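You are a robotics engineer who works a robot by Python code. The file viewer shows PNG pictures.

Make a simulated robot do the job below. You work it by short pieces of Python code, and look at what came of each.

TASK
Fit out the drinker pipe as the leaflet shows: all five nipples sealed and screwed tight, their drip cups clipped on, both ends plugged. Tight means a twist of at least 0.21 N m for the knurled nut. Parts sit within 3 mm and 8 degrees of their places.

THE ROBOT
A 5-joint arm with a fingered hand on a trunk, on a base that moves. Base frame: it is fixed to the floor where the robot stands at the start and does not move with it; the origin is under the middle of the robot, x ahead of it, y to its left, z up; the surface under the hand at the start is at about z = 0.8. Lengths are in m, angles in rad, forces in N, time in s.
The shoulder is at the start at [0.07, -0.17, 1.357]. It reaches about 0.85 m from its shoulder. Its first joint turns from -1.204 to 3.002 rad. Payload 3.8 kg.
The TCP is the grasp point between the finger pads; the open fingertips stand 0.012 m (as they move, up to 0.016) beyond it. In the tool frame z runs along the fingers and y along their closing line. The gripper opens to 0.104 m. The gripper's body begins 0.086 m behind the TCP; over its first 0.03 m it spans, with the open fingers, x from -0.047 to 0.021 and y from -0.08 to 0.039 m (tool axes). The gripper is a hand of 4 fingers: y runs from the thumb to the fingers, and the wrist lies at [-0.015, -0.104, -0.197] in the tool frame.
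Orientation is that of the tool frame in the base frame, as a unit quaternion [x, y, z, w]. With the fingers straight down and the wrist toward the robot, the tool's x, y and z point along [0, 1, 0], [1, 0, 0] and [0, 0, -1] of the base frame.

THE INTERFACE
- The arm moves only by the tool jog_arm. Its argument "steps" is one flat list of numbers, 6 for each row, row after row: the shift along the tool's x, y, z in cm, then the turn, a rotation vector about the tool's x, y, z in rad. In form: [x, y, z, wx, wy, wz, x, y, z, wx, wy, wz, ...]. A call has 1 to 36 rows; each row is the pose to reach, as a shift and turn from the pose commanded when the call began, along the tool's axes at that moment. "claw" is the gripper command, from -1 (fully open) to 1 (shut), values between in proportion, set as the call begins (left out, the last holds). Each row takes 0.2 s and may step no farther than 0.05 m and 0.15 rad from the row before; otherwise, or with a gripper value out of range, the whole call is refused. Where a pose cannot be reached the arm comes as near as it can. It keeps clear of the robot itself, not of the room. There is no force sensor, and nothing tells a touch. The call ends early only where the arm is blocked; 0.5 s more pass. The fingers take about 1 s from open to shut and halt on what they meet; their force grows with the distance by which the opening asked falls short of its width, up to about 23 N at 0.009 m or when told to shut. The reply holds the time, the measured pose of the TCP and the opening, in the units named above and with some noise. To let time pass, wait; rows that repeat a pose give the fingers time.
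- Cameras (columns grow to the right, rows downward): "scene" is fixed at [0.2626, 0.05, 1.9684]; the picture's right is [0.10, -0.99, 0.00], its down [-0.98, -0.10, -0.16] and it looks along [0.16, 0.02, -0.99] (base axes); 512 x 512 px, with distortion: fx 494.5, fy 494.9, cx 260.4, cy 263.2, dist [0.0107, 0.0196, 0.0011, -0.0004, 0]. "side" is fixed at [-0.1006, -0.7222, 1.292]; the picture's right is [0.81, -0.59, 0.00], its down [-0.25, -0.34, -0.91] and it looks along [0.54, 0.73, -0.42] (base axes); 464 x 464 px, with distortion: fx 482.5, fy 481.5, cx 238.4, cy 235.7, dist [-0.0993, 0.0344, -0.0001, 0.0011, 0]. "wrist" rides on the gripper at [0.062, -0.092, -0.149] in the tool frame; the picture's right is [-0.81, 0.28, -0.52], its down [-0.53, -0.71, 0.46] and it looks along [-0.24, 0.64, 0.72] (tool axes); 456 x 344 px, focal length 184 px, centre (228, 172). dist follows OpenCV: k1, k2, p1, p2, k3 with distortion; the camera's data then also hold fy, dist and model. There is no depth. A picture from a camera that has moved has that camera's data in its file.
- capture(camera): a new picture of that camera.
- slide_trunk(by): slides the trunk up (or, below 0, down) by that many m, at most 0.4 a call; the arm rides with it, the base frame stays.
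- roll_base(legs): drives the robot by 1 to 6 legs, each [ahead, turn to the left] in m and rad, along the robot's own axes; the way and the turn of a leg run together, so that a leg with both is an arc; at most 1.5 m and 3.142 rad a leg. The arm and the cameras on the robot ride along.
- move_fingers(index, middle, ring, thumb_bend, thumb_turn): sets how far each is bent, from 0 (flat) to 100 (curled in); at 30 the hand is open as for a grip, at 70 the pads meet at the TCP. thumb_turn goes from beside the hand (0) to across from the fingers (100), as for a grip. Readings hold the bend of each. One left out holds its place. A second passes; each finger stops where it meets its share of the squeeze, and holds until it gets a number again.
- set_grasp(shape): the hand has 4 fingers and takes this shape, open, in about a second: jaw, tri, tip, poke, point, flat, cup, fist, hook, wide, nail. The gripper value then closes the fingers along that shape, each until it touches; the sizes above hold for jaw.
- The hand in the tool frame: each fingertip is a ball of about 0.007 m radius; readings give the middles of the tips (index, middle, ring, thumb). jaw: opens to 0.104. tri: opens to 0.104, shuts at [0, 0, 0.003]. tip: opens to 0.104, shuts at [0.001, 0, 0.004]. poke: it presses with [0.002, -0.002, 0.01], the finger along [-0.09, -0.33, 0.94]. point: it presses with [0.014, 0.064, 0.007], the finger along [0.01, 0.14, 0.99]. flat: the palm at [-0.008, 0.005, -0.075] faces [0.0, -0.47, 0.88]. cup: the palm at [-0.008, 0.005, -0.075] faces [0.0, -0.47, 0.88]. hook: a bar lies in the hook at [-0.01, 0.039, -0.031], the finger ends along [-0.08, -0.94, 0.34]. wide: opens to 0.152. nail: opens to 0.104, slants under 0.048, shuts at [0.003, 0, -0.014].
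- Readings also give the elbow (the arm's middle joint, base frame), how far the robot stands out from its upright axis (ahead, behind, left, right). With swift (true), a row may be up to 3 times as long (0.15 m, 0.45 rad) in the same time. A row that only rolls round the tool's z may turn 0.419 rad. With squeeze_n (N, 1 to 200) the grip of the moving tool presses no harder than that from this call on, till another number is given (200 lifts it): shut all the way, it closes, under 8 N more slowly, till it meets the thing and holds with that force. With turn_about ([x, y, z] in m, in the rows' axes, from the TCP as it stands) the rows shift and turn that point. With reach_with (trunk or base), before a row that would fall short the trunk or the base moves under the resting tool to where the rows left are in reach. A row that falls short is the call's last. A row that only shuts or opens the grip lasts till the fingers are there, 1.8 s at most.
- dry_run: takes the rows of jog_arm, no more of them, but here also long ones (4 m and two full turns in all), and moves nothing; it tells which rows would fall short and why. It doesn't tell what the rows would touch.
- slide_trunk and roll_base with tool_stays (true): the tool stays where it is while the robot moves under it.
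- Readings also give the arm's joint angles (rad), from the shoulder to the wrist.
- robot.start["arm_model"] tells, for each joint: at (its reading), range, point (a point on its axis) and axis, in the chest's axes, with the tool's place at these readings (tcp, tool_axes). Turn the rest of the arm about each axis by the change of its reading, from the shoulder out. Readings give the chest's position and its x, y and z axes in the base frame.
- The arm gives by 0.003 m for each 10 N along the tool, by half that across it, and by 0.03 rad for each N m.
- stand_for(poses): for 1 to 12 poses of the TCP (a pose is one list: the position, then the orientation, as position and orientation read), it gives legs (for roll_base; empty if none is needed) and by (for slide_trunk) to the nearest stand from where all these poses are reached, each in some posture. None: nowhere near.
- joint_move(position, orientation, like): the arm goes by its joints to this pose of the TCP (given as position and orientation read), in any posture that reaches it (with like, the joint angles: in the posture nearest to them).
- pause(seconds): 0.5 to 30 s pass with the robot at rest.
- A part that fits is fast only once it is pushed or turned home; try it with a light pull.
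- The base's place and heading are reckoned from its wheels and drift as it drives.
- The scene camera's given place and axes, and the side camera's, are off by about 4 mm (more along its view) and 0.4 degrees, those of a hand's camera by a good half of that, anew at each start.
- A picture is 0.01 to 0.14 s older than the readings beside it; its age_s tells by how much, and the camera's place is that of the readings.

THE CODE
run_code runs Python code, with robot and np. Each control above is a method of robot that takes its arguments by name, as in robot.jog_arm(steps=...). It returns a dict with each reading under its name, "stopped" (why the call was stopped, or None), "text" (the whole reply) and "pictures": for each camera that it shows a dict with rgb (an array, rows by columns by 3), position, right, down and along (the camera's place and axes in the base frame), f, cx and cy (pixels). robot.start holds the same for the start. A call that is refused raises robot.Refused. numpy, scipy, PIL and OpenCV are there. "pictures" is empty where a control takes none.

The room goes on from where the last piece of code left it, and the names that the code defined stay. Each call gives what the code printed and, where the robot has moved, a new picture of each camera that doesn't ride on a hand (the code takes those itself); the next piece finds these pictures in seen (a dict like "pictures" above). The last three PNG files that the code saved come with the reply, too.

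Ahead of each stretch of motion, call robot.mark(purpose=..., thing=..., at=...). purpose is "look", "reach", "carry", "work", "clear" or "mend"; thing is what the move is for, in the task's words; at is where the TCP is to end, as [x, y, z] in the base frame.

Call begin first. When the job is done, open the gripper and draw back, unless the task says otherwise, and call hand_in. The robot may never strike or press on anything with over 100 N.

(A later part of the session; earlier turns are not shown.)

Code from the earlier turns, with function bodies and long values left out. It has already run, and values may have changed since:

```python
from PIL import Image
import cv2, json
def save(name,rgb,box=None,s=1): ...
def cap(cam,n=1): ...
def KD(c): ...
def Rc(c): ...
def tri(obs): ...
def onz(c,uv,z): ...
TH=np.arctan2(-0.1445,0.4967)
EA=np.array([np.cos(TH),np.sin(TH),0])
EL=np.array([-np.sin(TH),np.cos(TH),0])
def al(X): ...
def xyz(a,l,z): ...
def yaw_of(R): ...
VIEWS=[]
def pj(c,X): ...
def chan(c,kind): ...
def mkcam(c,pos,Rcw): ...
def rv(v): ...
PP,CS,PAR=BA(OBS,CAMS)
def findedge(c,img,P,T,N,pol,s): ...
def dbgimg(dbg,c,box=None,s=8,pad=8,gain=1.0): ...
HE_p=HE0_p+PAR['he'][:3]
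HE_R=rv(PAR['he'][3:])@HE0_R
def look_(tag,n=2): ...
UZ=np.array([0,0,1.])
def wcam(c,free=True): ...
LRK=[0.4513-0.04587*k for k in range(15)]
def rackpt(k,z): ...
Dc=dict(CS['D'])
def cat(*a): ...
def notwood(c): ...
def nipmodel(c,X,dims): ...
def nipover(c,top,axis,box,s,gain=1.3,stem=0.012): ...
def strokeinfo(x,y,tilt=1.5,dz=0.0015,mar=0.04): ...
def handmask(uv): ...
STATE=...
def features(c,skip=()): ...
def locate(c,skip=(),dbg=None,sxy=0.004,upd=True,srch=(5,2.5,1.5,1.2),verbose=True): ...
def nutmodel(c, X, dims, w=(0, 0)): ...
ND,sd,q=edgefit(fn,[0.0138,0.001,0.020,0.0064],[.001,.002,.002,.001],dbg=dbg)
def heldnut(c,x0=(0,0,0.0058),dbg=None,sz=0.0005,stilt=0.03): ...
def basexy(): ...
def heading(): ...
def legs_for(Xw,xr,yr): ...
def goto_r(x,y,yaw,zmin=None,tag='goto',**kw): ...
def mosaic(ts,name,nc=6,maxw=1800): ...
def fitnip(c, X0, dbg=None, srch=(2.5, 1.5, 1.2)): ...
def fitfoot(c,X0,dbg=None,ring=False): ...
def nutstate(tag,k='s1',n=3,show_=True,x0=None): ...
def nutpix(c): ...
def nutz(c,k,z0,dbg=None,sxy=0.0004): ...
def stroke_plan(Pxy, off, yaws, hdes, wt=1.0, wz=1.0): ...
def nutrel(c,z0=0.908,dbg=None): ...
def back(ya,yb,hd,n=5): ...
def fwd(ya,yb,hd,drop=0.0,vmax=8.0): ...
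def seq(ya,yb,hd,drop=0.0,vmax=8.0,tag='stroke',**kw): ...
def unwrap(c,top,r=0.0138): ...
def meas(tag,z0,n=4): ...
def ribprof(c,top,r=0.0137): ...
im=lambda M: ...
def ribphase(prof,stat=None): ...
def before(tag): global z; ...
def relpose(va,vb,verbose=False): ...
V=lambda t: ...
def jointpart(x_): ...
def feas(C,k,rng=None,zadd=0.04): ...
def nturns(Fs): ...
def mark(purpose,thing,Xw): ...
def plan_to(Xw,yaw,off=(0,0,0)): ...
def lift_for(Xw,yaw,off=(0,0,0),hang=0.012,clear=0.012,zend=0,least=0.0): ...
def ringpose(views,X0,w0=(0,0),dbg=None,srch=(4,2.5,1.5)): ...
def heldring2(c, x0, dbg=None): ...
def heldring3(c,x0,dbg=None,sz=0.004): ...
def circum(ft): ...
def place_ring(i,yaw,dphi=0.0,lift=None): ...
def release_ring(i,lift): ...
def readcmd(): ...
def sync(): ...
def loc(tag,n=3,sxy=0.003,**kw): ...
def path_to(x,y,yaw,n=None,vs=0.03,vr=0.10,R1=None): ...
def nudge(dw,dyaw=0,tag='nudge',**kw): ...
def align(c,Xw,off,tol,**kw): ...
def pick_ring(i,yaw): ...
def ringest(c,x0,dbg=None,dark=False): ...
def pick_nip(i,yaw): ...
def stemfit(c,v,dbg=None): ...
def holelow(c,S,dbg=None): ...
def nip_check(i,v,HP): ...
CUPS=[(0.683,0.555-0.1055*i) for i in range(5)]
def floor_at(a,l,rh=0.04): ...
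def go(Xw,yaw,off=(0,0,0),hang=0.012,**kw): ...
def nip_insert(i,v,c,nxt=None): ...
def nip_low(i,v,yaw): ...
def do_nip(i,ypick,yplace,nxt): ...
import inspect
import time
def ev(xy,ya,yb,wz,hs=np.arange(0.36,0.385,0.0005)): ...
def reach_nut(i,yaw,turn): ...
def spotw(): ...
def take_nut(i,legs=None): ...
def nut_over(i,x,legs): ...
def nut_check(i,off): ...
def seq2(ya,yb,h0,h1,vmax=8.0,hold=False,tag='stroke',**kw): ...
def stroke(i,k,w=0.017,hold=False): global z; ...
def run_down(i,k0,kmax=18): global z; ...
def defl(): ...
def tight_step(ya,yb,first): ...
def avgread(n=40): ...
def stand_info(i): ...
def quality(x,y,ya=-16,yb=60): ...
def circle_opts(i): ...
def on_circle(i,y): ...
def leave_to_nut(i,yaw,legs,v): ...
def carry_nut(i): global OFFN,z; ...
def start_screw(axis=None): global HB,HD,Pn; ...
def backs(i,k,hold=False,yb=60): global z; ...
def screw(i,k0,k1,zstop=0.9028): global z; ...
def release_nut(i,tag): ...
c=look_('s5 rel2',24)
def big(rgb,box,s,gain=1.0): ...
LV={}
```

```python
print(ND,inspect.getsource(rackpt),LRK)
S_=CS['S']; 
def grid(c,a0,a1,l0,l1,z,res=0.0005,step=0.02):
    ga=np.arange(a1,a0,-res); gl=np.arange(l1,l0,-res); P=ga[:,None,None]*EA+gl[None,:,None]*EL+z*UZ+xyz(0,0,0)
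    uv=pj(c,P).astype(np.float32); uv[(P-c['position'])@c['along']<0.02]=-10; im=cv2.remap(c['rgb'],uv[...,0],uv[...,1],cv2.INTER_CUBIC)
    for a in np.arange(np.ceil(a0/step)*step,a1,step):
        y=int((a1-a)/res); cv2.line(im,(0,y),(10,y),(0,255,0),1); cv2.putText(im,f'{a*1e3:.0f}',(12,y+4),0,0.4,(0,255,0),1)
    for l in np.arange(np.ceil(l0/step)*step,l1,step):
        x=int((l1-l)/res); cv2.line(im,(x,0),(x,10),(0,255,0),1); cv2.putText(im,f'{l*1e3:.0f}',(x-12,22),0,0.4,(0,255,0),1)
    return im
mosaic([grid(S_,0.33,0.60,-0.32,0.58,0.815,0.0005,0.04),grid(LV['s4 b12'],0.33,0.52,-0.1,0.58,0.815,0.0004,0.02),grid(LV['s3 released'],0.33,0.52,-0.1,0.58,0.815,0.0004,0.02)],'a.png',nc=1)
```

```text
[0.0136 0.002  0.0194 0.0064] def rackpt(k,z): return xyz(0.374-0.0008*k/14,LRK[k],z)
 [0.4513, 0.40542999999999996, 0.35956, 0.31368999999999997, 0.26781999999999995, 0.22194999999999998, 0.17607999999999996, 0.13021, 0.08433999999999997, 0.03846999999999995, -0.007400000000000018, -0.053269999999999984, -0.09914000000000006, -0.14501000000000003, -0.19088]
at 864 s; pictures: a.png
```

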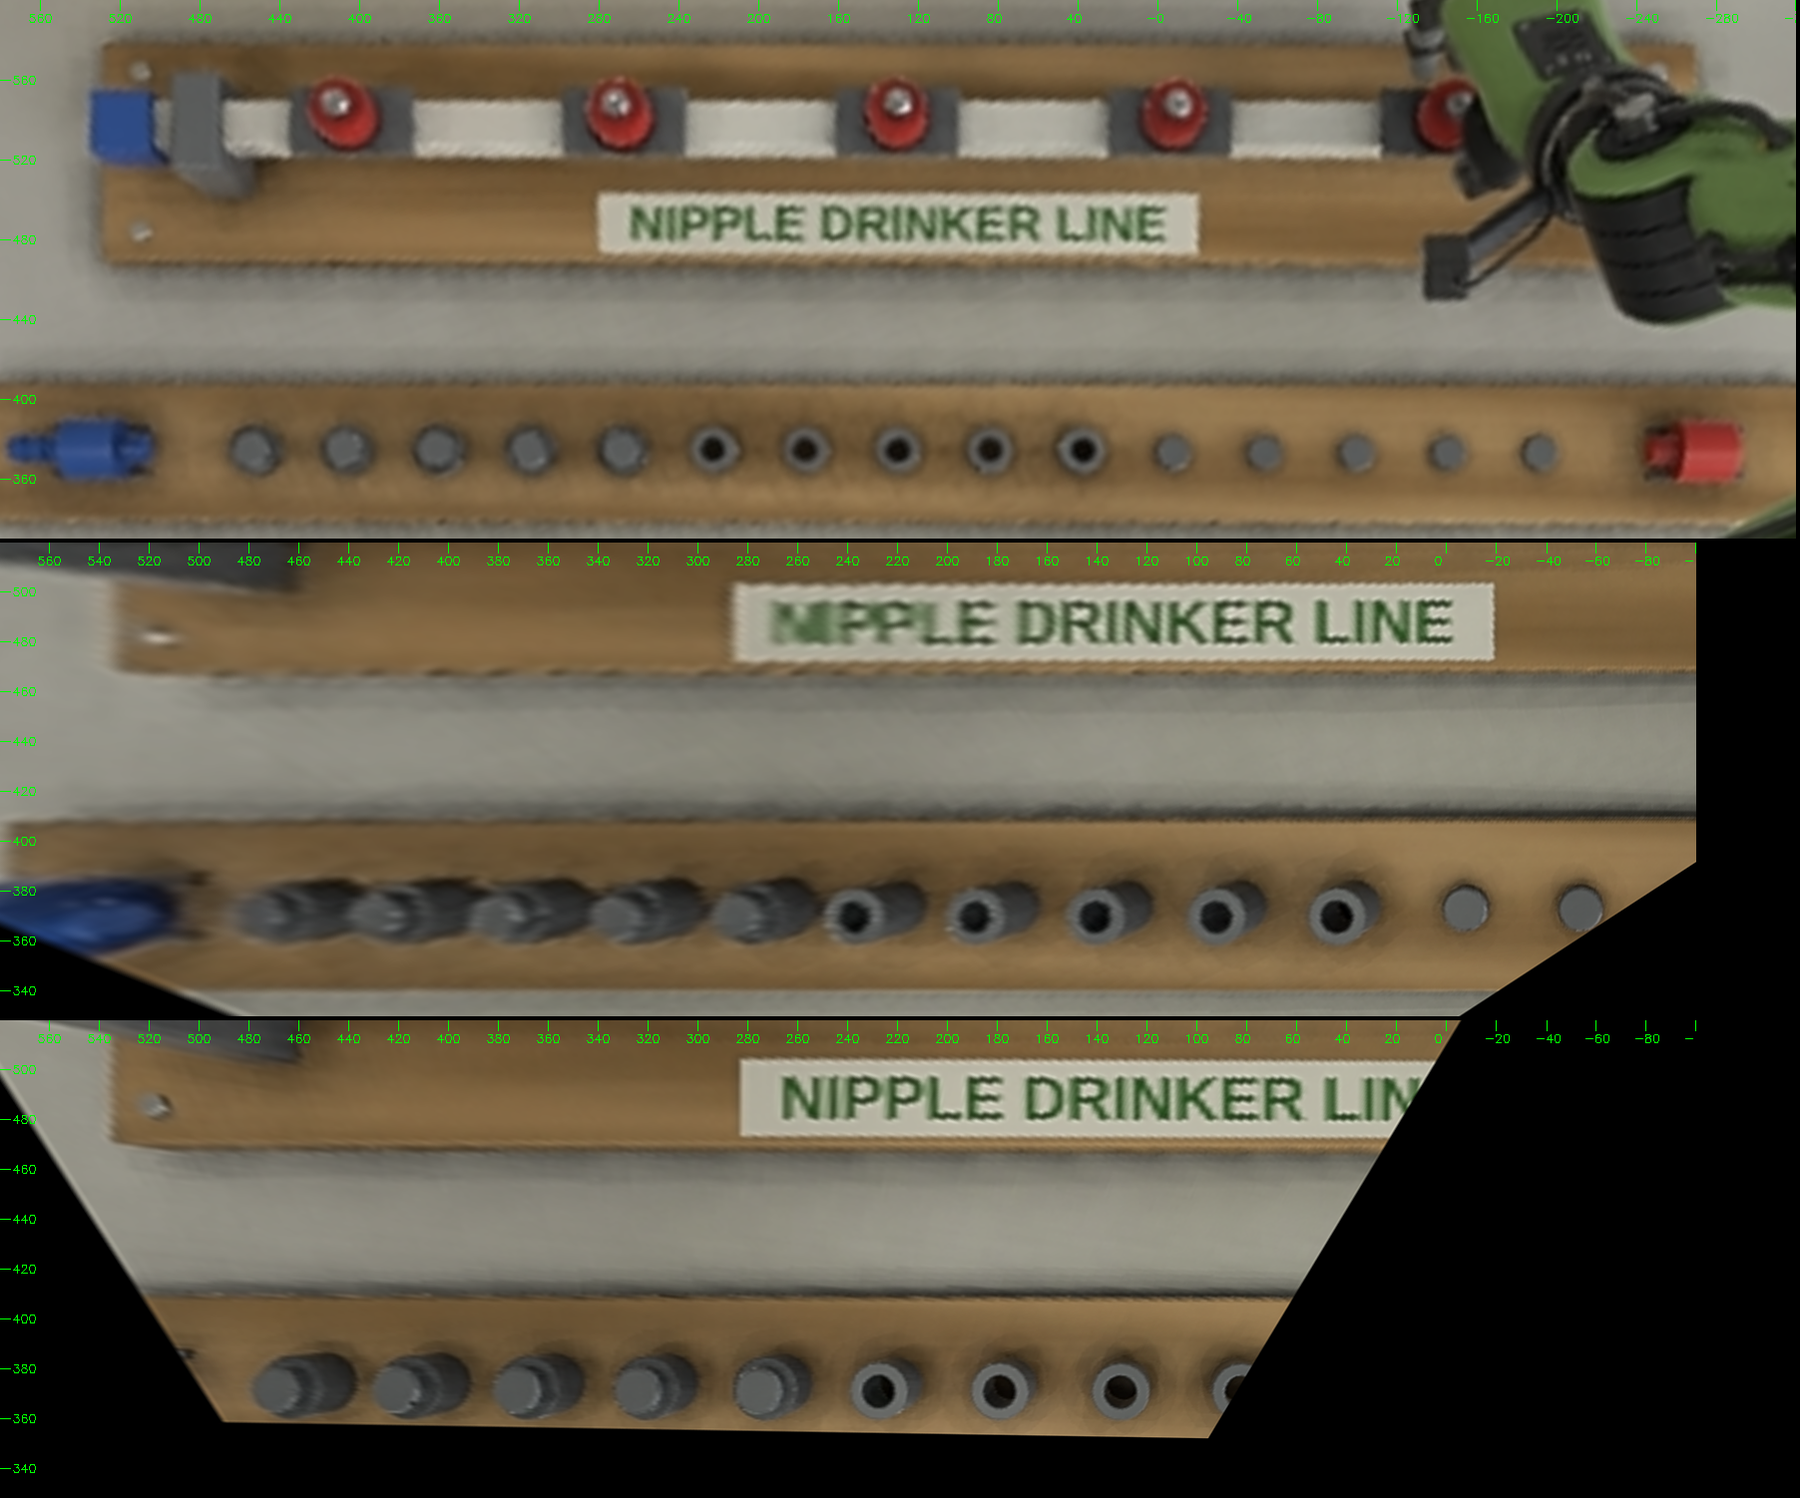

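```python
for k in range(1,6): print(al(PP[f's{k}']))
c=LV['s5 rel2']; P_=lambda u,v:(80+u/10-.5,v/10-.5); Q_=lambda u,v:(130+u/8-.5,65+v/8-.5); c4=LV['s4 st12']; R_=lambda u,v:(u/4-.5,v/4-.5)
for nm,o in dict(rf_bl=[(c,P_(580,632)),(S_,Q_(1587,935)),(c4,R_(735,487))],rf_br=[(c,P_(627,683)),(S_,Q_(1617,945)),(c4,R_(755,506))],rf_tl=[(c,P_(600,487)),(S_,Q_(1592,898)),(c4,R_(757,437))],rf_tr=[(c,P_(655,540)),(S_,Q_(1628,910)),(c4,R_(781,455))],
   lf_br=[(c,P_(303,385)),(S_,Q_(1400,860)),(c4,R_(607,397))],lf_bl=[(c,P_(243,322)),(S_,Q_(1370,848)),(c4,R_(585,378))],lf_tl=[(c,P_(243,158)),(c4,R_(598,317))],lf_back=[(c,P_(440,197)),(c4,R_(662,322))],
   knob=[(S_,Q_(1564,697)),(c4,R_(812,127))],railtop=[(c,P_(745,612)),(c4,R_(800,492))],railtopb=[(c,P_(815,598)),(c4,R_(828,470))],railbot=[(c,P_(720,765)),(c4,R_(787,535))]).items():
    X,e=tri(o); print(nm,al(X),np.array(e).ravel())
```

```text
[0.5237 0.3892 0.8928]
[0.5234 0.2595 0.8928]
[0.5231 0.1299 0.8928]
[0.5228 0.0002 0.8928]
[ 0.5226 -0.1296  0.8928]
rf_bl [0.6701 0.1094 0.8193] [ 1.1  0.6  1.7  0.6 -3.1 -2. ]
rf_br [0.6707 0.0993 0.8173] [ 1.3  0.8  1.8  0.9 -3.3 -2.4]
rf_tl [0.6727 0.1116 0.844 ] [ 1.2  0.   2.1  0.5 -3.9 -1.6]
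rf_tr [0.6728 0.1002 0.8441] [ 1.4 -0.1  2.1  0.7 -4.  -1.6]
lf_br [0.6744 0.172  0.8131] [ 0.7  1.   1.5  0.1 -2.9 -1.8]
lf_bl [0.6731 0.1821 0.8159] [ 1.1  1.3  1.3  0.2 -2.9 -2. ]
lf_tl [0.6649 0.1738 0.8506] [ 0.4 -0.7 -0.4  0.7]
lf_back [0.686  0.1596 0.8525] [ 0. -0. -0.  0.]
knob [0.6868 0.14   0.9438] [ 2.2 -0.  -3.7 -1.9]
railtop [0.6622 0.0784 0.8491] [-1.   1.4  0.9 -1.3]
railtopb [0.6748 0.075  0.8535] [-0.   0.1  0.  -0.1]
railbot [0.6583 0.0736 0.8277] [-0.3  0.4  0.3 -0.4]
at 864 s; pictures: none, as the robot has not moved
```

```python
from scipy.spatial import ConvexHull
O_=PP['s3'].copy(); O_[2]=0; UL=(PP['s1']-PP['s5']); UL[2]=0; UL/=np.linalg.norm(UL); UA=np.array([UL[1],-UL[0],0.]); PB=np.array([UA,UL,UZ])
def pw(v): return O_+np.asarray(v)@PB            # pipe frame -> world
def pl(X): return (np.asarray(X)-O_)@PB.T
SL=[pl(PP[f's{k}'])[1] for k in range(1,6)]; print(np.round(SL,4))
CB=np.array([[i,j,k] for i in(0,1) for j in(0,1) for k in(0,1)],float)
def box(a0,a1,l0,l1,z0,z1): return np.array([a0,l0,z0])+CB*np.array([a1-a0,l1-l0,z1-z0])
def revo(rings,n=32,c=(0,0)):
    A=np.arange(n)*2*np.pi/n; k=2/(1+np.cos(np.pi/n)); return np.vstack([np.c_[c[0]+k*r*np.cos(A),c[1]+k*r*np.sin(A),z+0*A] for r,z in rings])
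def chbox(a0,a1,l0,l1,z0,z1,ch):
    return np.vstack([box(a0+ch,a1-ch,l0,l1,z0,z1),box(a0,a1,l0,l1,z0+ch,z1-ch)])
G_={ # name:(value,sigma)
 'lab_a0':(-0.050,.002),'lab_a1':(-0.0195,.002),'lab_l0':(-0.150,.003),'lab_l1':(0.151,.003),'lab_z':(0.8165,.002),
 'pipe_hw':(0.0125,.002),'pipe_z1':(0.8738,.001),'pipe_z0':(0.849,.002),'pipe_a':(0,.0003),
 'pl_hl':(0.0292,.0004),'pl_hw':(0.0161,.0004),'pl_z1':(0.878,.0003),'pl_z0':(0.874,.001),
 'nut_r':(0.0136,.0003),'nut_z':(0.9022,.0005)}
GV={k:v[0] for k,v in G_.items()}
def static_parts(g,st=None):
    P=[]; add=lambda n,V,cls,use=None:P.append((n,pw(V),cls,use))
    add('label',box(g['lab_a0'],g['lab_a1'],g['lab_l0'],g['lab_l1'],g['lab_z']-0.0002,g['lab_z']),'white',('B',-1,('wood',)))
    add('board',box(-0.055,0.054,-0.398,0.399,0.8,g['lab_z']-0.0005),'wood')
    add('pipe',chbox(g['pipe_a']-g['pipe_hw'],g['pipe_a']+g['pipe_hw'],-0.345,0.345,g['pipe_z0'],g['pipe_z1'],0.0012),'white',('B',-1,('wood',)))
    for k in range(5):
        add(f'plate{k+1}',box(-g['pl_hw'],g['pl_hw'],SL[k]-g['pl_hl'],SL[k]+g['pl_hl'],g['pl_z0'],g['pl_z1']),'grey',('gray',1,('white',)))
        s=3 if st is None else st[k]
        add(f'ring{k+1}',revo([(0.0145,0.878),(0.0145,0.8826)],16,(0,SL[k])),'black')
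        add(f'nip{k+1}',revo([(0.0095,0.88),(0.0095,0.893),(0.0062,0.911),(0.002,0.921)],12,(0,SL[k])),'steel')
        if s==3:
            r,z=g['nut_r'],g['nut_z']; add(f'nut{k+1}',revo([(r-0.0014,z-0.021),(r,z-0.0194),(r,z-0.002),(r-0.0014,z)],24,(0,SL[k])),'red',('red',-1,('wood','white','grey','none')))
    for sg,nm in((1,'blue'),(-1,'red')):
        add('block'+nm,box(-0.024,0.024,sg*0.320,sg*0.343,0.815,0.897),'grey'); add('cube'+nm,box(-0.016,0.016,sg*0.35,sg*0.382,0.845,0.878),nm)
    return P
def chan2(c,k):
    a=c['rgb'].astype(float)
    return a[...,2] if k=='B' else a[...,1] if k=='G' else chan(c,k)
def raycast(o,D,parts,eq):
    # returns t of entry per part (inf if missed)
    T=np.full((len(D),len(parts)),np.inf)
    for j,E in enumerate(eq):
        den=D@E[:,:3].T; num=-(E[:,:3]@o+E[:,3])[None]
        with np.errstate(divide='ignore',invalid='ignore'): t=num/den
        tin=np.where(den<0,t,-np.inf).max(1); tout=np.where(den>0,t,np.inf).min(1); T[:,j]=np.where((tin<=tout)&(tin>0),tin,np.inf)
    return T
def hulleq(V): return np.unique(np.round(ConvexHull(V,qhull_options='QJ').equations,7),axis=0) if len(V)<=16 else ConvexHull(V,qhull_options='QJ').equations
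HANDP=np.array([[456,135],[300,120],[268,122],[236,145],[212,180],[212,197],[228,200],[232,215],[204,222],[204,250],[250,262],[285,238],[345,305],[365,344],[456,344]],np.float32)
def outhand(uv,poly=None): return np.array([cv2.pointPolygonTest(HANDP if poly is None else poly,(float(a),float(b)),True)<-1.5 for a,b in uv])
def measure(c,parts,eq,s,mask=None,step=2.0,gmin=6,maxd=0.6):
    o=np.array(c['position']); h,w_=c['rgb'].shape[:2]; K,_=KD(c); I=[];J=[];Tt=[];PI=[];N2=[]; off=np.cumsum([0]+[len(p[1]) for p in parts]); VV=np.vstack([p[1] for p in parts]); Rm=Rc(c)
    for n,(nm,V_,cls,use) in enumerate(parts):
        if use is None: continue
        Y=(V_-o)@Rm.T
        if nm=='pipe' or nm=='label' or Y[:,2].min()<0.02:
            d=V_-o; ax=d.mean(0); 
            if nm in('pipe','label'): ax=np.r_[(ax-UL*(ax@UL))]
            else: continue
            ax/=np.linalg.norm(ax); e1=np.cross(ax,UL); e1/=np.linalg.norm(e1); q=np.c_[d@e1,d@np.cross(ax,e1)]/(d@ax)[:,None]
        else: q=Y[:,:2]/Y[:,2:]
        hv=ConvexHull(q,qhull_options='QJ').vertices; cen=V_.mean(0)
        for a,b in zip(hv,np.roll(hv,-1)):
            ln=np.linalg.norm(V_[a]-V_[b]); dist=np.linalg.norm(0.5*(V_[a]+V_[b])-o); px=np.linalg.norm(np.cross(V_[a]-o,V_[b]-o))/dist**2*K[0,0]
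            m=int(min(px/step,120)+RNG.random())
            if m==0 or ln<1e-5: continue
            t=(np.arange(m)+0.5)/m; nn=np.cross(V_[a]-o,V_[b]-o); nn/=np.linalg.norm(nn); nn*=np.sign(nn@(V_[a]-cen))
            if len(V_)<=16 and px>4: t=t[(t*px>1.2)&((1-t)*px>1.2)]
            for tt in t: I.append(off[n]+a);J.append(off[n]+b);Tt.append(tt);PI.append(n);N2.append(nn)
    I,J,Tt,PI,N2=map(np.array,(I,J,Tt,PI,N2)); P=VV[I]*(1-Tt[:,None])+VV[J]*Tt[:,None]; Y=(P-o)@Rm.T; dist=np.linalg.norm(Y,axis=1)
    ok=(Y[:,2]>0.3*dist)&(dist<(maxd if K[0,0]<300 else 2)); I,J,Tt,PI,N2,P,dist=[v[ok] for v in(I,J,Tt,PI,N2,P,dist)]; uv=pj(c,P)
    ok=(uv[:,0]>4)&(uv[:,0]<w_-5)&(uv[:,1]>4)&(uv[:,1]<h-5); I,J,Tt,PI,N2,P,dist,uv=[v[ok] for v in(I,J,Tt,PI,N2,P,dist,uv)]
    ok=mask(uv) if mask is not None else np.ones(len(uv),bool); px=(dist/K[0,0])[:,None]; cl=np.array([p[2] for p in parts]+['none'])
    def first(Q):
        D=Q-o; D/=np.linalg.norm(D,axis=1,keepdims=True); T=raycast(o,D,parts,eq); f=T.argmin(1); return np.where(np.isfinite(T.min(1)),f,len(parts))
    for k in (0.25,1.2): f=first(P-k*px*N2); ok&=(cl[f]==cl[PI])
    for k in (0.4,1.8): f=first(P+k*px*N2); ok&=np.array([cl[a] in parts[n][3][2] for a,n in zip(f,PI)],bool)
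    I,J,Tt,PI,N2,P=[v[ok] for v in(I,J,Tt,PI,N2,P)]; E=np.zeros((len(P),2)); Nn=E.copy(); Wt=np.zeros(len(P)); T3=VV[J]-VV[I]; T3/=np.linalg.norm(T3,axis=1,keepdims=True)
    for key in {parts[n][3][:2] for n in PI}:
        sel_=np.array([parts[n][3][:2]==key for n in PI]); E[sel_],Nn[sel_],g=findedge(c,chan2(c,key[0]),P[sel_],T3[sel_],N2[sel_],key[1],s); Wt[sel_]=np.clip((g-gmin*0.5)/gmin,0,1)
    return dict(I=I,J=J,t=Tt[:,None],E=E,n=Nn,w=Wt,pi=PI)
RNG=np.random.default_rng(0)
def movecam(c,x):
    if 'tool' in c:
        p,R=c['tool']; Rn=rv(x[3:])@R; pn=p+x[:3]; d=mkcam(c,pn+Rn@HE_p,Rn@HE_R); d['tool']=(pn,Rn); return d
    return mkcam(c,np.array(c['position'])+x[:3],rv(x[3:])@Rc(c).T)
def bundle(views,pfun,par,srch=(5,2.5,1.5),base=None,verbose=True):
    # views: dicts cam, sig(6) or None, mask, key ; pfun(g,key,cam)->parts ; par: name->(value,sigma)
    names=list(par); g0=np.array([par[k][0] for k in names]); sg=np.array([par[k][1] for k in names]); ng=len(names); vi={}; n=ng
    for i,v in enumerate(views):
        if v.get('sig') is not None: vi[i]=n; n+=6
    x=np.zeros(n); base=dict(GV if base is None else base)
    gd=lambda x:{**base,**dict(zip(names,g0+x[:ng]*sg))}
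    cam=lambda x,i:movecam(views[i]['cam'],x[vi[i]:vi[i]+6]*views[i]['sig']) if i in vi else views[i]['cam']
    def verts(x,i,cache):
        v=views[i]; k=v.get('key'); 
        if v.get('held'): return np.vstack([p[1] for p in pfun(gd(x),k,cam(x,i))])
        if k not in cache: cache[k]=np.vstack([p[1] for p in pfun(gd(x),k,None)])
        return cache[k]
    for s in srch:
        M=[]; pc={}
        for i,v in enumerate(views):
            k=(v.get('key'),i if v.get('held') else None)
            if k not in pc: ps=pfun(gd(x),v.get('key'),cam(x,i)); pc[k]=(ps,[hulleq(p[1]) for p in ps])
            M.append(measure(cam(x,i),*pc[k],s*v.get('ss',1),v.get('mask'),step=v.get('step',2.0)))
        def resv(x,i,cache):
            m=M[i]; VV=verts(x,i,cache); return np.einsum('ij,ij->i',pj(cam(x,i),VV[m['I']]*(1-m['t'])+VV[m['J']]*m['t'])-m['E'],m['n'])
        for it in range(5):
            cache={}; r=[resv(x,i,cache) for i in range(len(views))]
            if it in(0,2):
                Jm=[np.zeros((len(a),n)) for a in r]
                for k in range(ng):
                    xx=x.copy(); xx[k]+=1e-3; ch={}
                    for i in range(len(views)): Jm[i][:,k]=(resv(xx,i,ch)-r[i])/1e-3
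                for i,k0 in vi.items():
                    for k in range(k0,k0+6): xx=x.copy(); xx[k]+=1e-3; Jm[i][:,k]=(resv(xx,i,cache)-r[i])/1e-3
                Jall=np.vstack(Jm)
            rr=np.concatenate(r); w0=np.concatenate([m['w'] for m in M]); cs=max(0.3,s/5); w=w0**2/(1+(rr/cs)**2)/0.4**2
            Hh=Jall.T@(Jall*w[:,None])+np.eye(n); x=x-np.linalg.solve(Hh,Jall.T@(w*rr)+x)
    sd=np.sqrt(np.diag(np.linalg.inv(Hh))); g=gd(x); cams=[cam(x,i) for i in range(len(views))]; cache={}; dbg=[]
    for i,m in enumerate(M):
        VV=verts(x,i,cache); U=pj(cams[i],VV[m['I']]*(1-m['t'])+VV[m['J']]*m['t']); r=resv(x,i,cache); good=m['w']>0.5
        dbg.append([(cams[i],U,U-r[:,None]*m['n'],m['w'])])
        if verbose: print(' ',views[i]['cam'].get('tag','fixed'),np.round(x[vi[i]:vi[i]+6]*views[i]['sig']*1e3,1) if i in vi else '','n',int(good.sum()),'/',len(r),'med %.2f'%(np.median(np.abs(r[good])) if good.any() else -1))
    if verbose and ng: print('  '.join(f'{k} {g[k]*1e3:.1f}±{sd[j]*sg[j]*1e3:.1f}' for j,k in enumerate(names)))
    return g,cams,dbg
def stkey(t):
    i=int(t[1]); return tuple(3 if k<i else 2 for k in range(1,6))
WS=np.array([.004,.004,.0009,.0015,.0015,.006]); WT=np.array([.0004,.0004,.0005,.001,.001,.0015])
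tags=list(LV); good=['s3 released','s4 b12','s5 b12','s4 released']
views=[dict(cam=LV[t],sig=WT if t in good else WS,mask=outhand,key=stkey(t)) for t in tags]
t0=time.time(); g,cams,dbg=bundle(views,lambda g,k,c:static_parts(g,k),G_,srch=(6,3,1.5)); print(time.time()-t0)
mosaic([dbgimg(dbg[i],cams[i],(0,0,380,344),2.4) for i in (0,4,7,11)],'a.png',nc=2)
```

```text
[ 0.2593  0.1297  0.     -0.1297 -0.2594]
  s2 st8 [ 1.3 -0.3 -0.6 -0.2 -1.  -7.5] n 222 / 223 med 0.08
  s2 st12 [  0.5  -0.1  -0.3   0.4  -0.4 -10.4] n 218 / 218 med 0.01
  s2 t2 [ 1.4 -0.4 -0.3  0.9 -0.1 -7.4] n 221 / 221 med 0.01
  s2 released [-0.4  0.2 -0.2  0.1 -0.3  1.8] n 217 / 217 med 0.10
  s3 st12 [ 0.1 -0.  -0.4 -1.   0.4  2.3] n 442 / 442 med 0.01
  s3 st6 [ 0.  -0.1 -0.3 -1.1 -0.2  0.6] n 444 / 444 med 0.00
  s3 released [-0.2  0.1 -0.2 -0.3  0.6  0.3] n 387 / 387 med 0.09
  s4 st12 [ 0.5 -0.  -0.  -0.3  1.2 -2.1] n 336 / 336 med 0.09
  s4 st7 [-0.5  0.4 -0.1 -1.2 -0.2 -4.9] n 330 / 330 med 0.01
  s4 released [-0.6  0.2 -0.4  0.6  0.2  1.8] n 402 / 402 med 0.09
  s5 st12 [ 0.8  0.1 -0.4 -0.5 -0.   0.7] n 154 / 160 med 0.10
  s5 rel2 [ 1.  -0.3 -0.4 -0.9 -1.4 -1.5] n 205 / 205 med 0.03
  s5 b12 [-0.7  0.1 -0.3  0.7  0.3 -2.6] n 267 / 267 med 0.11
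  s4 b12 [-0.7 -0.2  0.   1.2 -0.2 -4.1] n 314 / 314 med 0.10
lab_a0 -51.0±0.1  lab_a1 -20.8±0.1  lab_l0 -149.6±0.1  lab_l1 149.9±0.1  lab_z 819.4±0.2  pipe_hw 10.8±0.2  pipe_z1 874.2±0.5  pipe_z0 850.7±0.4  pipe_a 0.2±0.2  pl_hl 29.1±0.1  pl_hw 15.6±0.1  pl_z1 878.3±0.2  pl_z0 872.4±0.2  nut_r 13.8±0.0  nut_z 903.1±0.2
10.662353277206421
at 864 s; pictures: a.png
```

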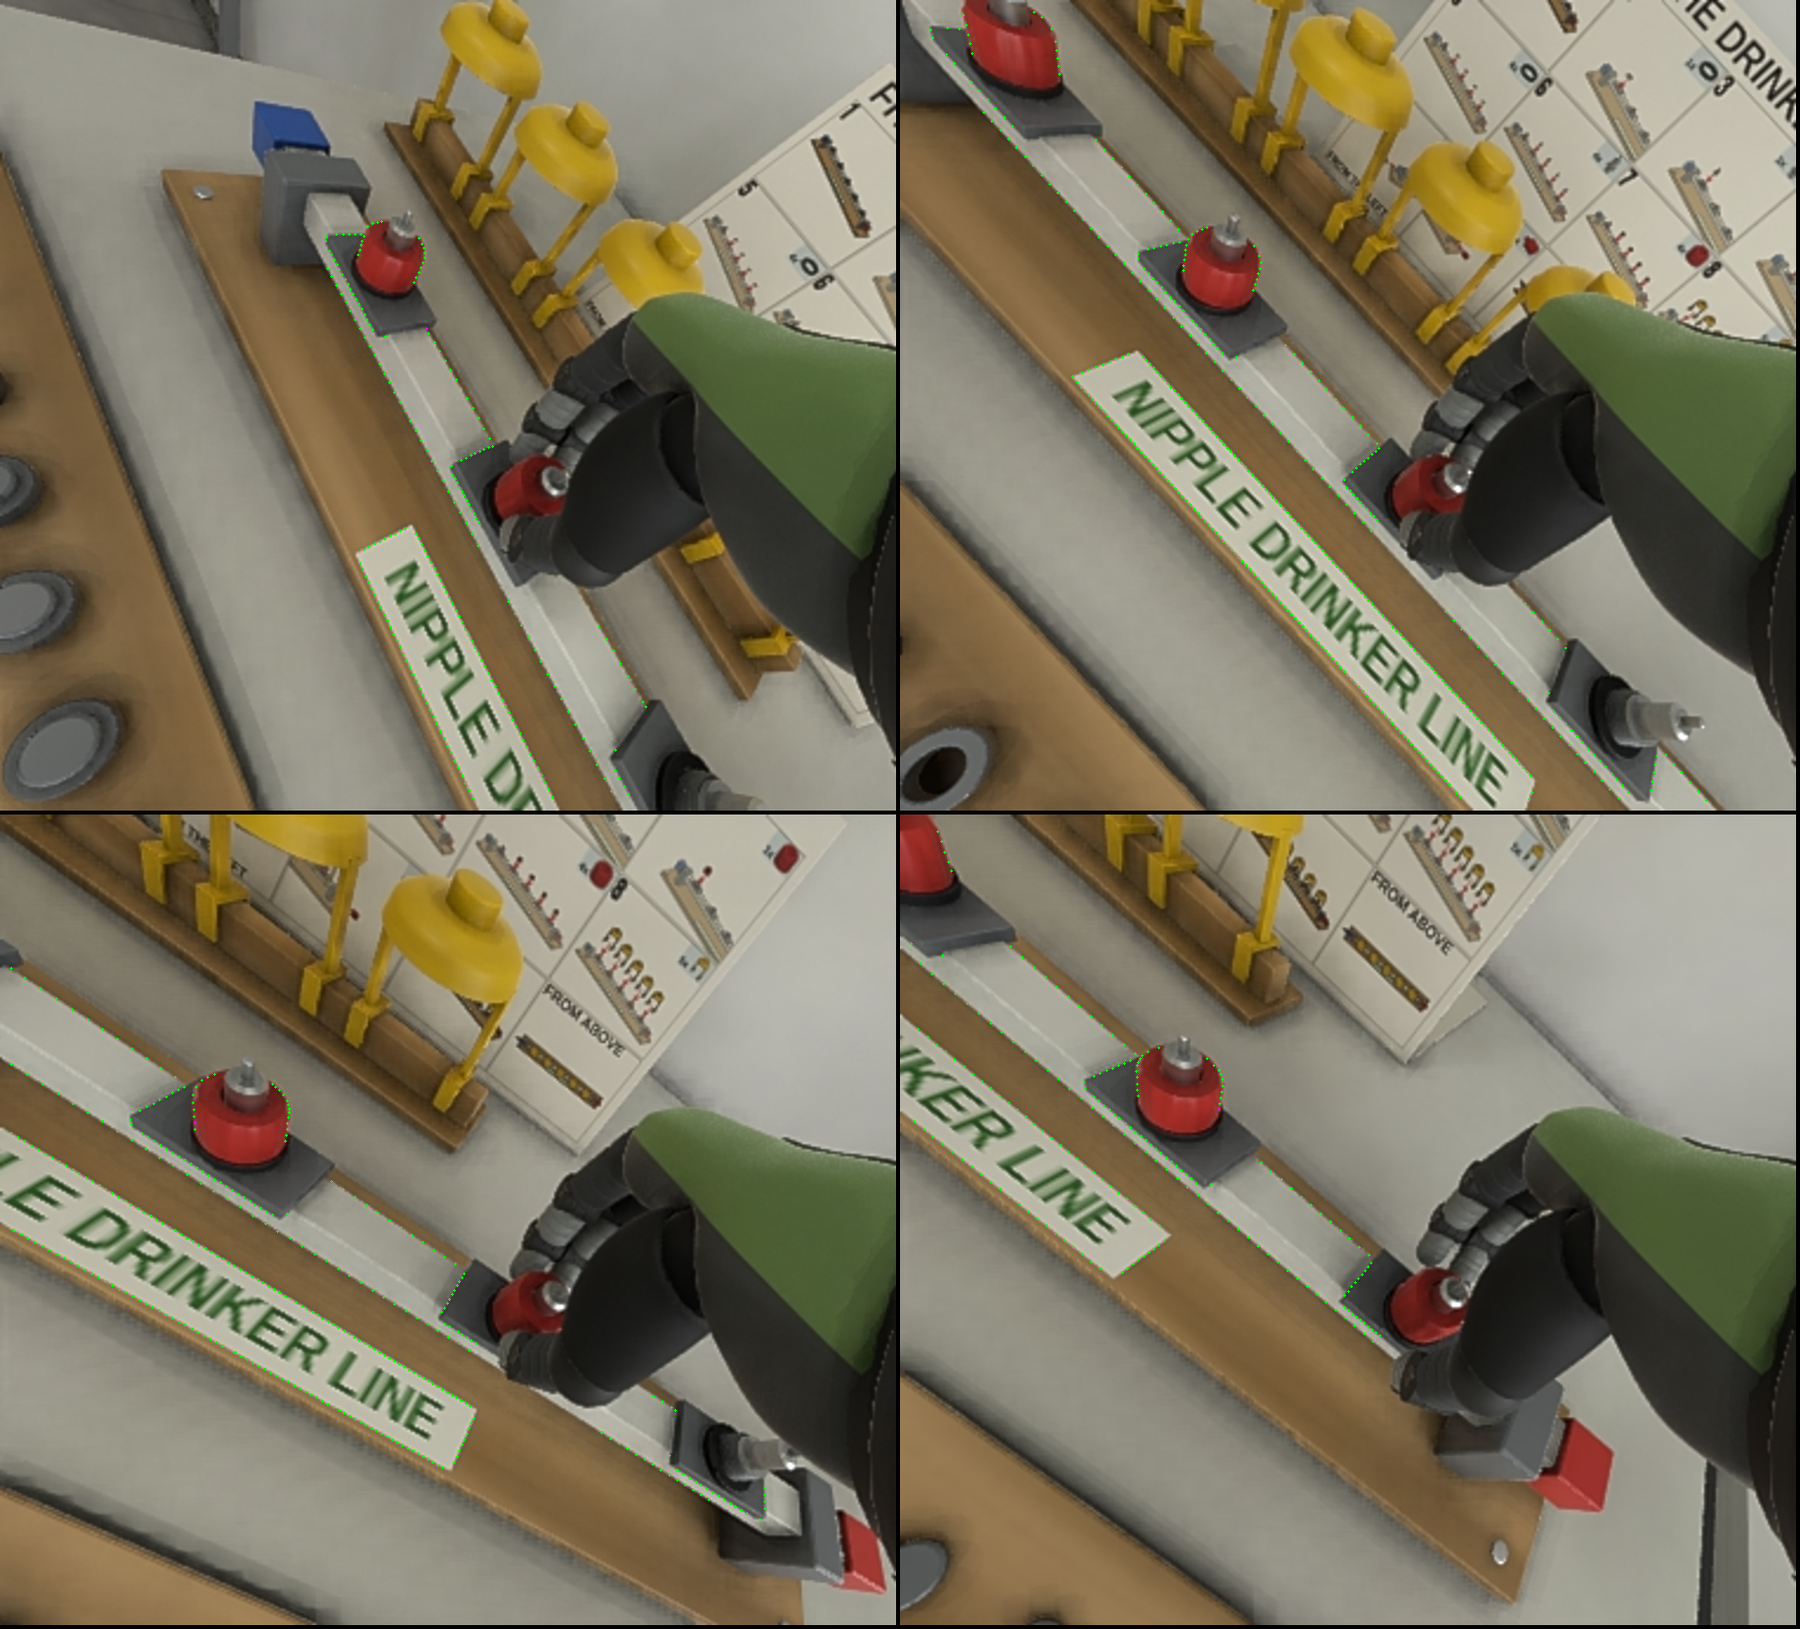

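```python
GV.update(g); LV=dict(zip(tags,cams)); c=LV['s5 rel2']; c4=LV['s4 st12']
for nm,o in dict(rf_bl=[(c,P_(580,632)),(S_,Q_(1587,935)),(c4,R_(735,487))],rf_br=[(c,P_(627,683)),(S_,Q_(1617,945)),(c4,R_(755,506))],rf_tl=[(c,P_(600,487)),(S_,Q_(1592,898)),(c4,R_(757,437))],rf_tr=[(c,P_(655,540)),(S_,Q_(1628,910)),(c4,R_(781,455))],
   lf_br=[(c,P_(303,385)),(S_,Q_(1400,860)),(c4,R_(607,397))],lf_bl=[(c,P_(243,322)),(S_,Q_(1370,848)),(c4,R_(585,378))],lf_tl=[(c,P_(243,158)),(c4,R_(598,317))],lf_back=[(c,P_(440,197)),(c4,R_(662,322))],
   knob=[(S_,Q_(1564,697)),(c4,R_(812,127))],railtop=[(c,P_(745,612)),(c4,R_(800,492))],railtopb=[(c,P_(815,598)),(c4,R_(828,470))],railbot=[(c,P_(720,765)),(c4,R_(787,535))]).items():
    X,e=tri(o); print(nm,np.round(pl(X),4),np.array(e).ravel())
for uv in [(187,168),(526,300),(868,433),(1214,565),(1564,697)]: print(np.round(pl(onz(S_,Q_(*uv),0.945)),4))
```

```text
rf_bl [ 0.1475 -0.0205  0.8193] [ 0.6  0.7  1.9  0.5 -3.1 -2. ]
rf_br [ 0.1482 -0.0306  0.8173] [ 0.9  0.8  2.   0.8 -3.3 -2.4]
rf_tl [ 0.1502 -0.0183  0.844 ] [ 0.8  0.   2.3  0.4 -3.9 -1.6]
rf_tr [ 0.1503 -0.0297  0.8441] [ 1.  -0.1  2.3  0.6 -3.9 -1.6]
lf_br [0.1519 0.0421 0.8129] [ 0.2  1.1  1.7 -0.1 -2.8 -1.8]
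lf_bl [0.1506 0.0522 0.8157] [ 0.6  1.3  1.5 -0.  -2.9 -2. ]
lf_tl [0.1437 0.0446 0.8496] [ 0.3 -0.6 -0.3  0.6]
lf_back [0.1647 0.0302 0.8517] [-0.1  0.1  0.1 -0.1]
knob [0.1638 0.0103 0.9437] [ 2.3 -0.  -3.9 -2. ]
railtop [ 0.1407 -0.0513  0.8485] [-1.1  1.5  1.  -1.4]
railtopb [ 0.1533 -0.0548  0.8529] [-0.1  0.2  0.1 -0.2]
railbot [ 0.1368 -0.0561  0.827 ] [-0.4  0.6  0.4 -0.6]
[0.1609 0.4277 0.945 ]
[0.1606 0.3244 0.945 ]
[0.1603 0.2211 0.945 ]
[0.1606 0.118  0.945 ]
[0.1613 0.0149 0.945 ]
at 864 s; pictures: none, as the robot has not moved
```

```python
P_=lambda u,v:(80+u/9.534-.5,v/9.534-.5); Q_=lambda u,v:(130+u/7.809-.5,65+v/7.809-.5)
for nm,o in dict(rf_bl=[(c,P_(580,632)),(S_,Q_(1587,935)),(c4,R_(735,487))],rf_br=[(c,P_(627,683)),(S_,Q_(1617,945)),(c4,R_(755,506))],rf_tl=[(c,P_(600,487)),(S_,Q_(1592,898)),(c4,R_(757,437))],rf_tr=[(c,P_(655,540)),(S_,Q_(1628,910)),(c4,R_(781,455))],
   lf_br=[(c,P_(303,385)),(S_,Q_(1400,860)),(c4,R_(607,397))],lf_bl=[(c,P_(243,322)),(S_,Q_(1370,848)),(c4,R_(585,378))],lf_tl=[(c,P_(243,158)),(c4,R_(598,317))],lf_back=[(c,P_(440,197)),(c4,R_(662,322))],
   knob=[(S_,Q_(1564,697)),(c4,R_(812,127))],railtop=[(c,P_(745,612)),(c4,R_(800,492))],railtopb=[(c,P_(815,598)),(c4,R_(828,470))],railbot=[(c,P_(720,765)),(c4,R_(787,535))]).items():
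    X,e=tri(o); print(nm,np.round(pl(X),4),np.array(e).ravel())
for uv in [(187,168),(526,300),(868,433),(1214,565),(1564,697)]: print(np.round(pl(onz(S_,Q_(*uv),0.945)),4))
```

```text
rf_bl [ 0.1432 -0.0284  0.8232] [-0.1 -0.4 -0.3 -0.1  0.4  0.6]
rf_br [ 0.1445 -0.0385  0.8205] [ 0.1 -0.2 -0.2 -0.   0.2  0.3]
rf_tl [ 0.1459 -0.026   0.8482] [-0.  -0.8  0.  -0.2 -0.2  0.8]
rf_tr [ 0.1464 -0.0373  0.8477] [ 0.2 -0.8 -0.1 -0.1 -0.2  0.9]
lf_br [0.1457 0.0336 0.8192] [-0.3 -0.1  0.  -0.1  0.2  0.2]
lf_bl [0.1441 0.0436 0.8223] [ 0.1  0.2 -0.1  0.1  0.1 -0.2]
lf_tl [0.1472 0.0463 0.847 ] [ 0.3 -0.5 -0.3  0.5]
lf_back [0.1715 0.0329 0.8474] [-0.2  0.4  0.2 -0.4]
knob [0.1599 0.0036 0.9464] [-0.1  0.   0.2  0.1]
railtop [ 0.1526 -0.0501  0.8389] [-1.1  1.5  1.1 -1.5]
railtopb [ 0.167  -0.0536  0.8428] [-0.2  0.4  0.2 -0.3]
railbot [ 0.1498 -0.055   0.8143] [-0.3  0.4  0.2 -0.4]
[0.1603 0.426  0.945 ]
[0.16   0.3202 0.945 ]
[0.1596 0.2145 0.945 ]
[0.1599 0.1089 0.945 ]
[0.1606 0.0034 0.945 ]
at 864 s; pictures: none, as the robot has not moved
```

```python
CD={'k_r':(0.0130,.001),'k_h':(0.015,.002),'d_r0':(0.037,.001),'d_z0':(-0.040,.003),'d_r1':(0.0362,.001),'d_z1':(-0.029,.002),'d_r2':(0.032,.002),'d_z2':(-0.0225,.002),'d_r3':(0.015,.003),
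    'lg_l':(0.036,.001),'lg_hl':(0.0022,.001),'lg_ha':(0.005,.001),'f_l':(0.036,.001),'f_hl':(0.0055,.001),'f_ha':(0.0145,.001),'f_z1':(-0.0975,.002),'f_t':(0.0035,.001),'f_z0':(-0.124,.002),'f_in':(0.0115,.001)}
def cup_local(g):
    P=[('knob',revo([(g['k_r']-0.0008,0),(g['k_r'],-0.0008),(g['k_r'],-g['k_h']-0.002)],32)),
       ('dome',revo([(g['d_r0'],g['d_z0']),(g['d_r1'],g['d_z1']),(g['d_r2'],g['d_z2']),(g['d_r3'],-g['k_h'])],40))]
    for sg in(1,-1):
        P.append(('leg',box(-g['lg_ha'],g['lg_ha'],sg*g['lg_l']-g['lg_hl'],sg*g['lg_l']+g['lg_hl'],g['f_z1'],g['d_z0']+0.003)))
        l0,l1=sg*g['f_l']-g['f_hl'],sg*g['f_l']+g['f_hl']
        P.append(('bridge',box(-g['f_ha'],g['f_ha'],l0,l1,g['f_z1']-g['f_t'],g['f_z1'])))
        for sa in(1,-1): P.append(('prong',box(sa*g['f_in'],sa*g['f_ha'],l0,l1,g['f_z0'],g['f_z1'])))
    return P
YUSE=('yel',-1,('wood','white','grey','none','black','steel','red','blue'))
def cup_parts(g,i,loc_=None,use=YUSE):
    Rm=rv(np.array([g[f'c{i}_rx'],g[f'c{i}_ry'],g[f'c{i}_rz']])); t=np.array([g[f'c{i}_a'],g[f'c{i}_l'],g[f'c{i}_z']])
    return [(f'{n}{i}',pw(V_@Rm.T+t),'yellow',use) for n,V_ in (loc_ or cup_local(g))]
CP={}
for i in range(1,6):
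    CP.update({f'c{i}_a':(0.160,.001),f'c{i}_l':(0.426-0.10565*(i-1),.001),f'c{i}_z':(0.945,.001),f'c{i}_rx':(0,.002),f'c{i}_ry':(0,.015),f'c{i}_rz':(0,.015)})
def rail_parts(): return [('rail',pw(box(0.151,0.169,-0.054,0.483,0.81,0.8438)),'wood',None),('railbase',pw(box(0.135,0.185,-0.058,0.487,0.8,0.812)),'wood',None)]
def allparts(g,k,c):
    L_=cup_local(g); return static_parts(g,k)+rail_parts()+[p for i in range(1,6) for p in cup_parts(g,i,L_)]
use_=['s2 st8','s2 released','s3 st12','s3 released','s4 st12','s4 released','s5 rel2']
Dv=dict(Dc); Dv['tag']='side'; Sv=dict(S_); Sv['tag']='scene'
polyD=np.array([[285,0],[464,0],[464,130],[400,290],[325,290],[330,225],[290,205],[285,170]],np.float32); polyS=np.array([[400,235],[512,235],[512,512],[60,512],[130,290],[400,330]],np.float32)
FS=np.array([.0005,.0005,.0005,.0004,.0004,.0004])
views=[dict(cam=LV[t],sig=WT,mask=outhand,key=stkey(t)) for t in use_]+[dict(cam=Sv,sig=FS,mask=lambda uv:outhand(uv,polyS),key=(3,)*5,ss=0.6),dict(cam=Dv,sig=FS,mask=lambda uv:outhand(uv,polyD),key=(3,)*5,ss=0.7)]
t0=time.time(); g,cams,dbg=bundle(views,allparts,{**CD,**CP},srch=(4,2.5,1.5,1.2)); print(time.time()-t0)
mosaic([dbgimg(dbg[2],cams[2],(100,0,270,170),5),dbgimg(dbg[4],cams[4],(50,0,230,140),5),dbgimg(dbg[6],cams[6],(80,0,180,95),8),dbgimg(dbg[7],cams[7],(130,65,360,205),4)],'a.png',nc=2)
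```

```text
s2 st8 [-0.  -0.  -0.  -0.9 -0.3 -0.8] n 522 / 524 med 0.09
  s2 released [ 0.   0.1 -0.1 -0.2 -0.1  0.2] n 459 / 462 med 0.11
  s3 st12 [ 0.   0.  -0.  -0.4  0.5 -0.2] n 810 / 814 med 0.09
  s3 released [ 0.1  0.1 -0.2 -0.6  1.3 -0.3] n 689 / 690 med 0.09
  s4 st12 [ 0.1  0.  -0.1  0.2  0.7  0.1] n 597 / 598 med 0.10
  s4 released [ 0.1 -0.  -0.1  0.5  0.3  0.1] n 686 / 689 med 0.10
  s5 rel2 [ 0.   0.  -0.1 -0.2 -0.6  0.2] n 297 / 297 med 0.09
  scene [-0.2 -0.1  0.9  0.1 -0.1 -0.4] n 644 / 651 med 0.09
  side [-0.1  0.2  0.1  0.3 -0.  -0.1] n 310 / 320 med 0.06
k_r 13.1±0.1  k_h 15.0±2.0  d_r0 40.1±0.1  d_z0 -35.5±0.1  d_r1 37.3±0.2  d_z1 -22.5±0.4  d_r2 30.2±0.3  d_z2 -15.0±0.2  d_r3 15.0±3.0  lg_l 37.9±0.1  lg_hl 2.4±0.1  lg_ha 3.6±0.1  f_l 35.9±0.0  f_hl 5.7±0.1  f_ha 13.6±0.1  f_z1 -100.4±0.1  f_t 3.6±0.2  f_z0 -128.3±0.2  f_in 11.8±0.2  c1_a 159.5±0.3  c1_l 425.6±0.3  c1_z 947.4±0.2  c1_rx -0.0±1.6  c1_ry 11.5±2.3  c1_rz 0.2±2.5  c2_a 159.5±0.2  c2_l 320.0±0.2  c2_z 947.6±0.2  c2_rx 0.8±1.4  c2_ry 8.6±2.2  c2_rz -1.5±2.4  c3_a 159.4±0.2  c3_l 214.4±0.2  c3_z 947.8±0.2  c3_rx 0.1±1.3  c3_ry 6.4±2.1  c3_rz -1.9±2.5  c4_a 159.6±0.2  c4_l 108.8±0.1  c4_z 947.7±0.2  c4_rx 0.7±1.2  c4_ry 5.7±2.1  c4_rz -2.5±2.5  c5_a 159.6±0.2  c5_l 3.0±0.1  c5_z 948.0±0.1  c5_rx 0.7±1.1  c5_ry 7.6±2.1  c5_rz 1.6±2.6
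39.1016800403595
at 864 s; pictures: a.png
```

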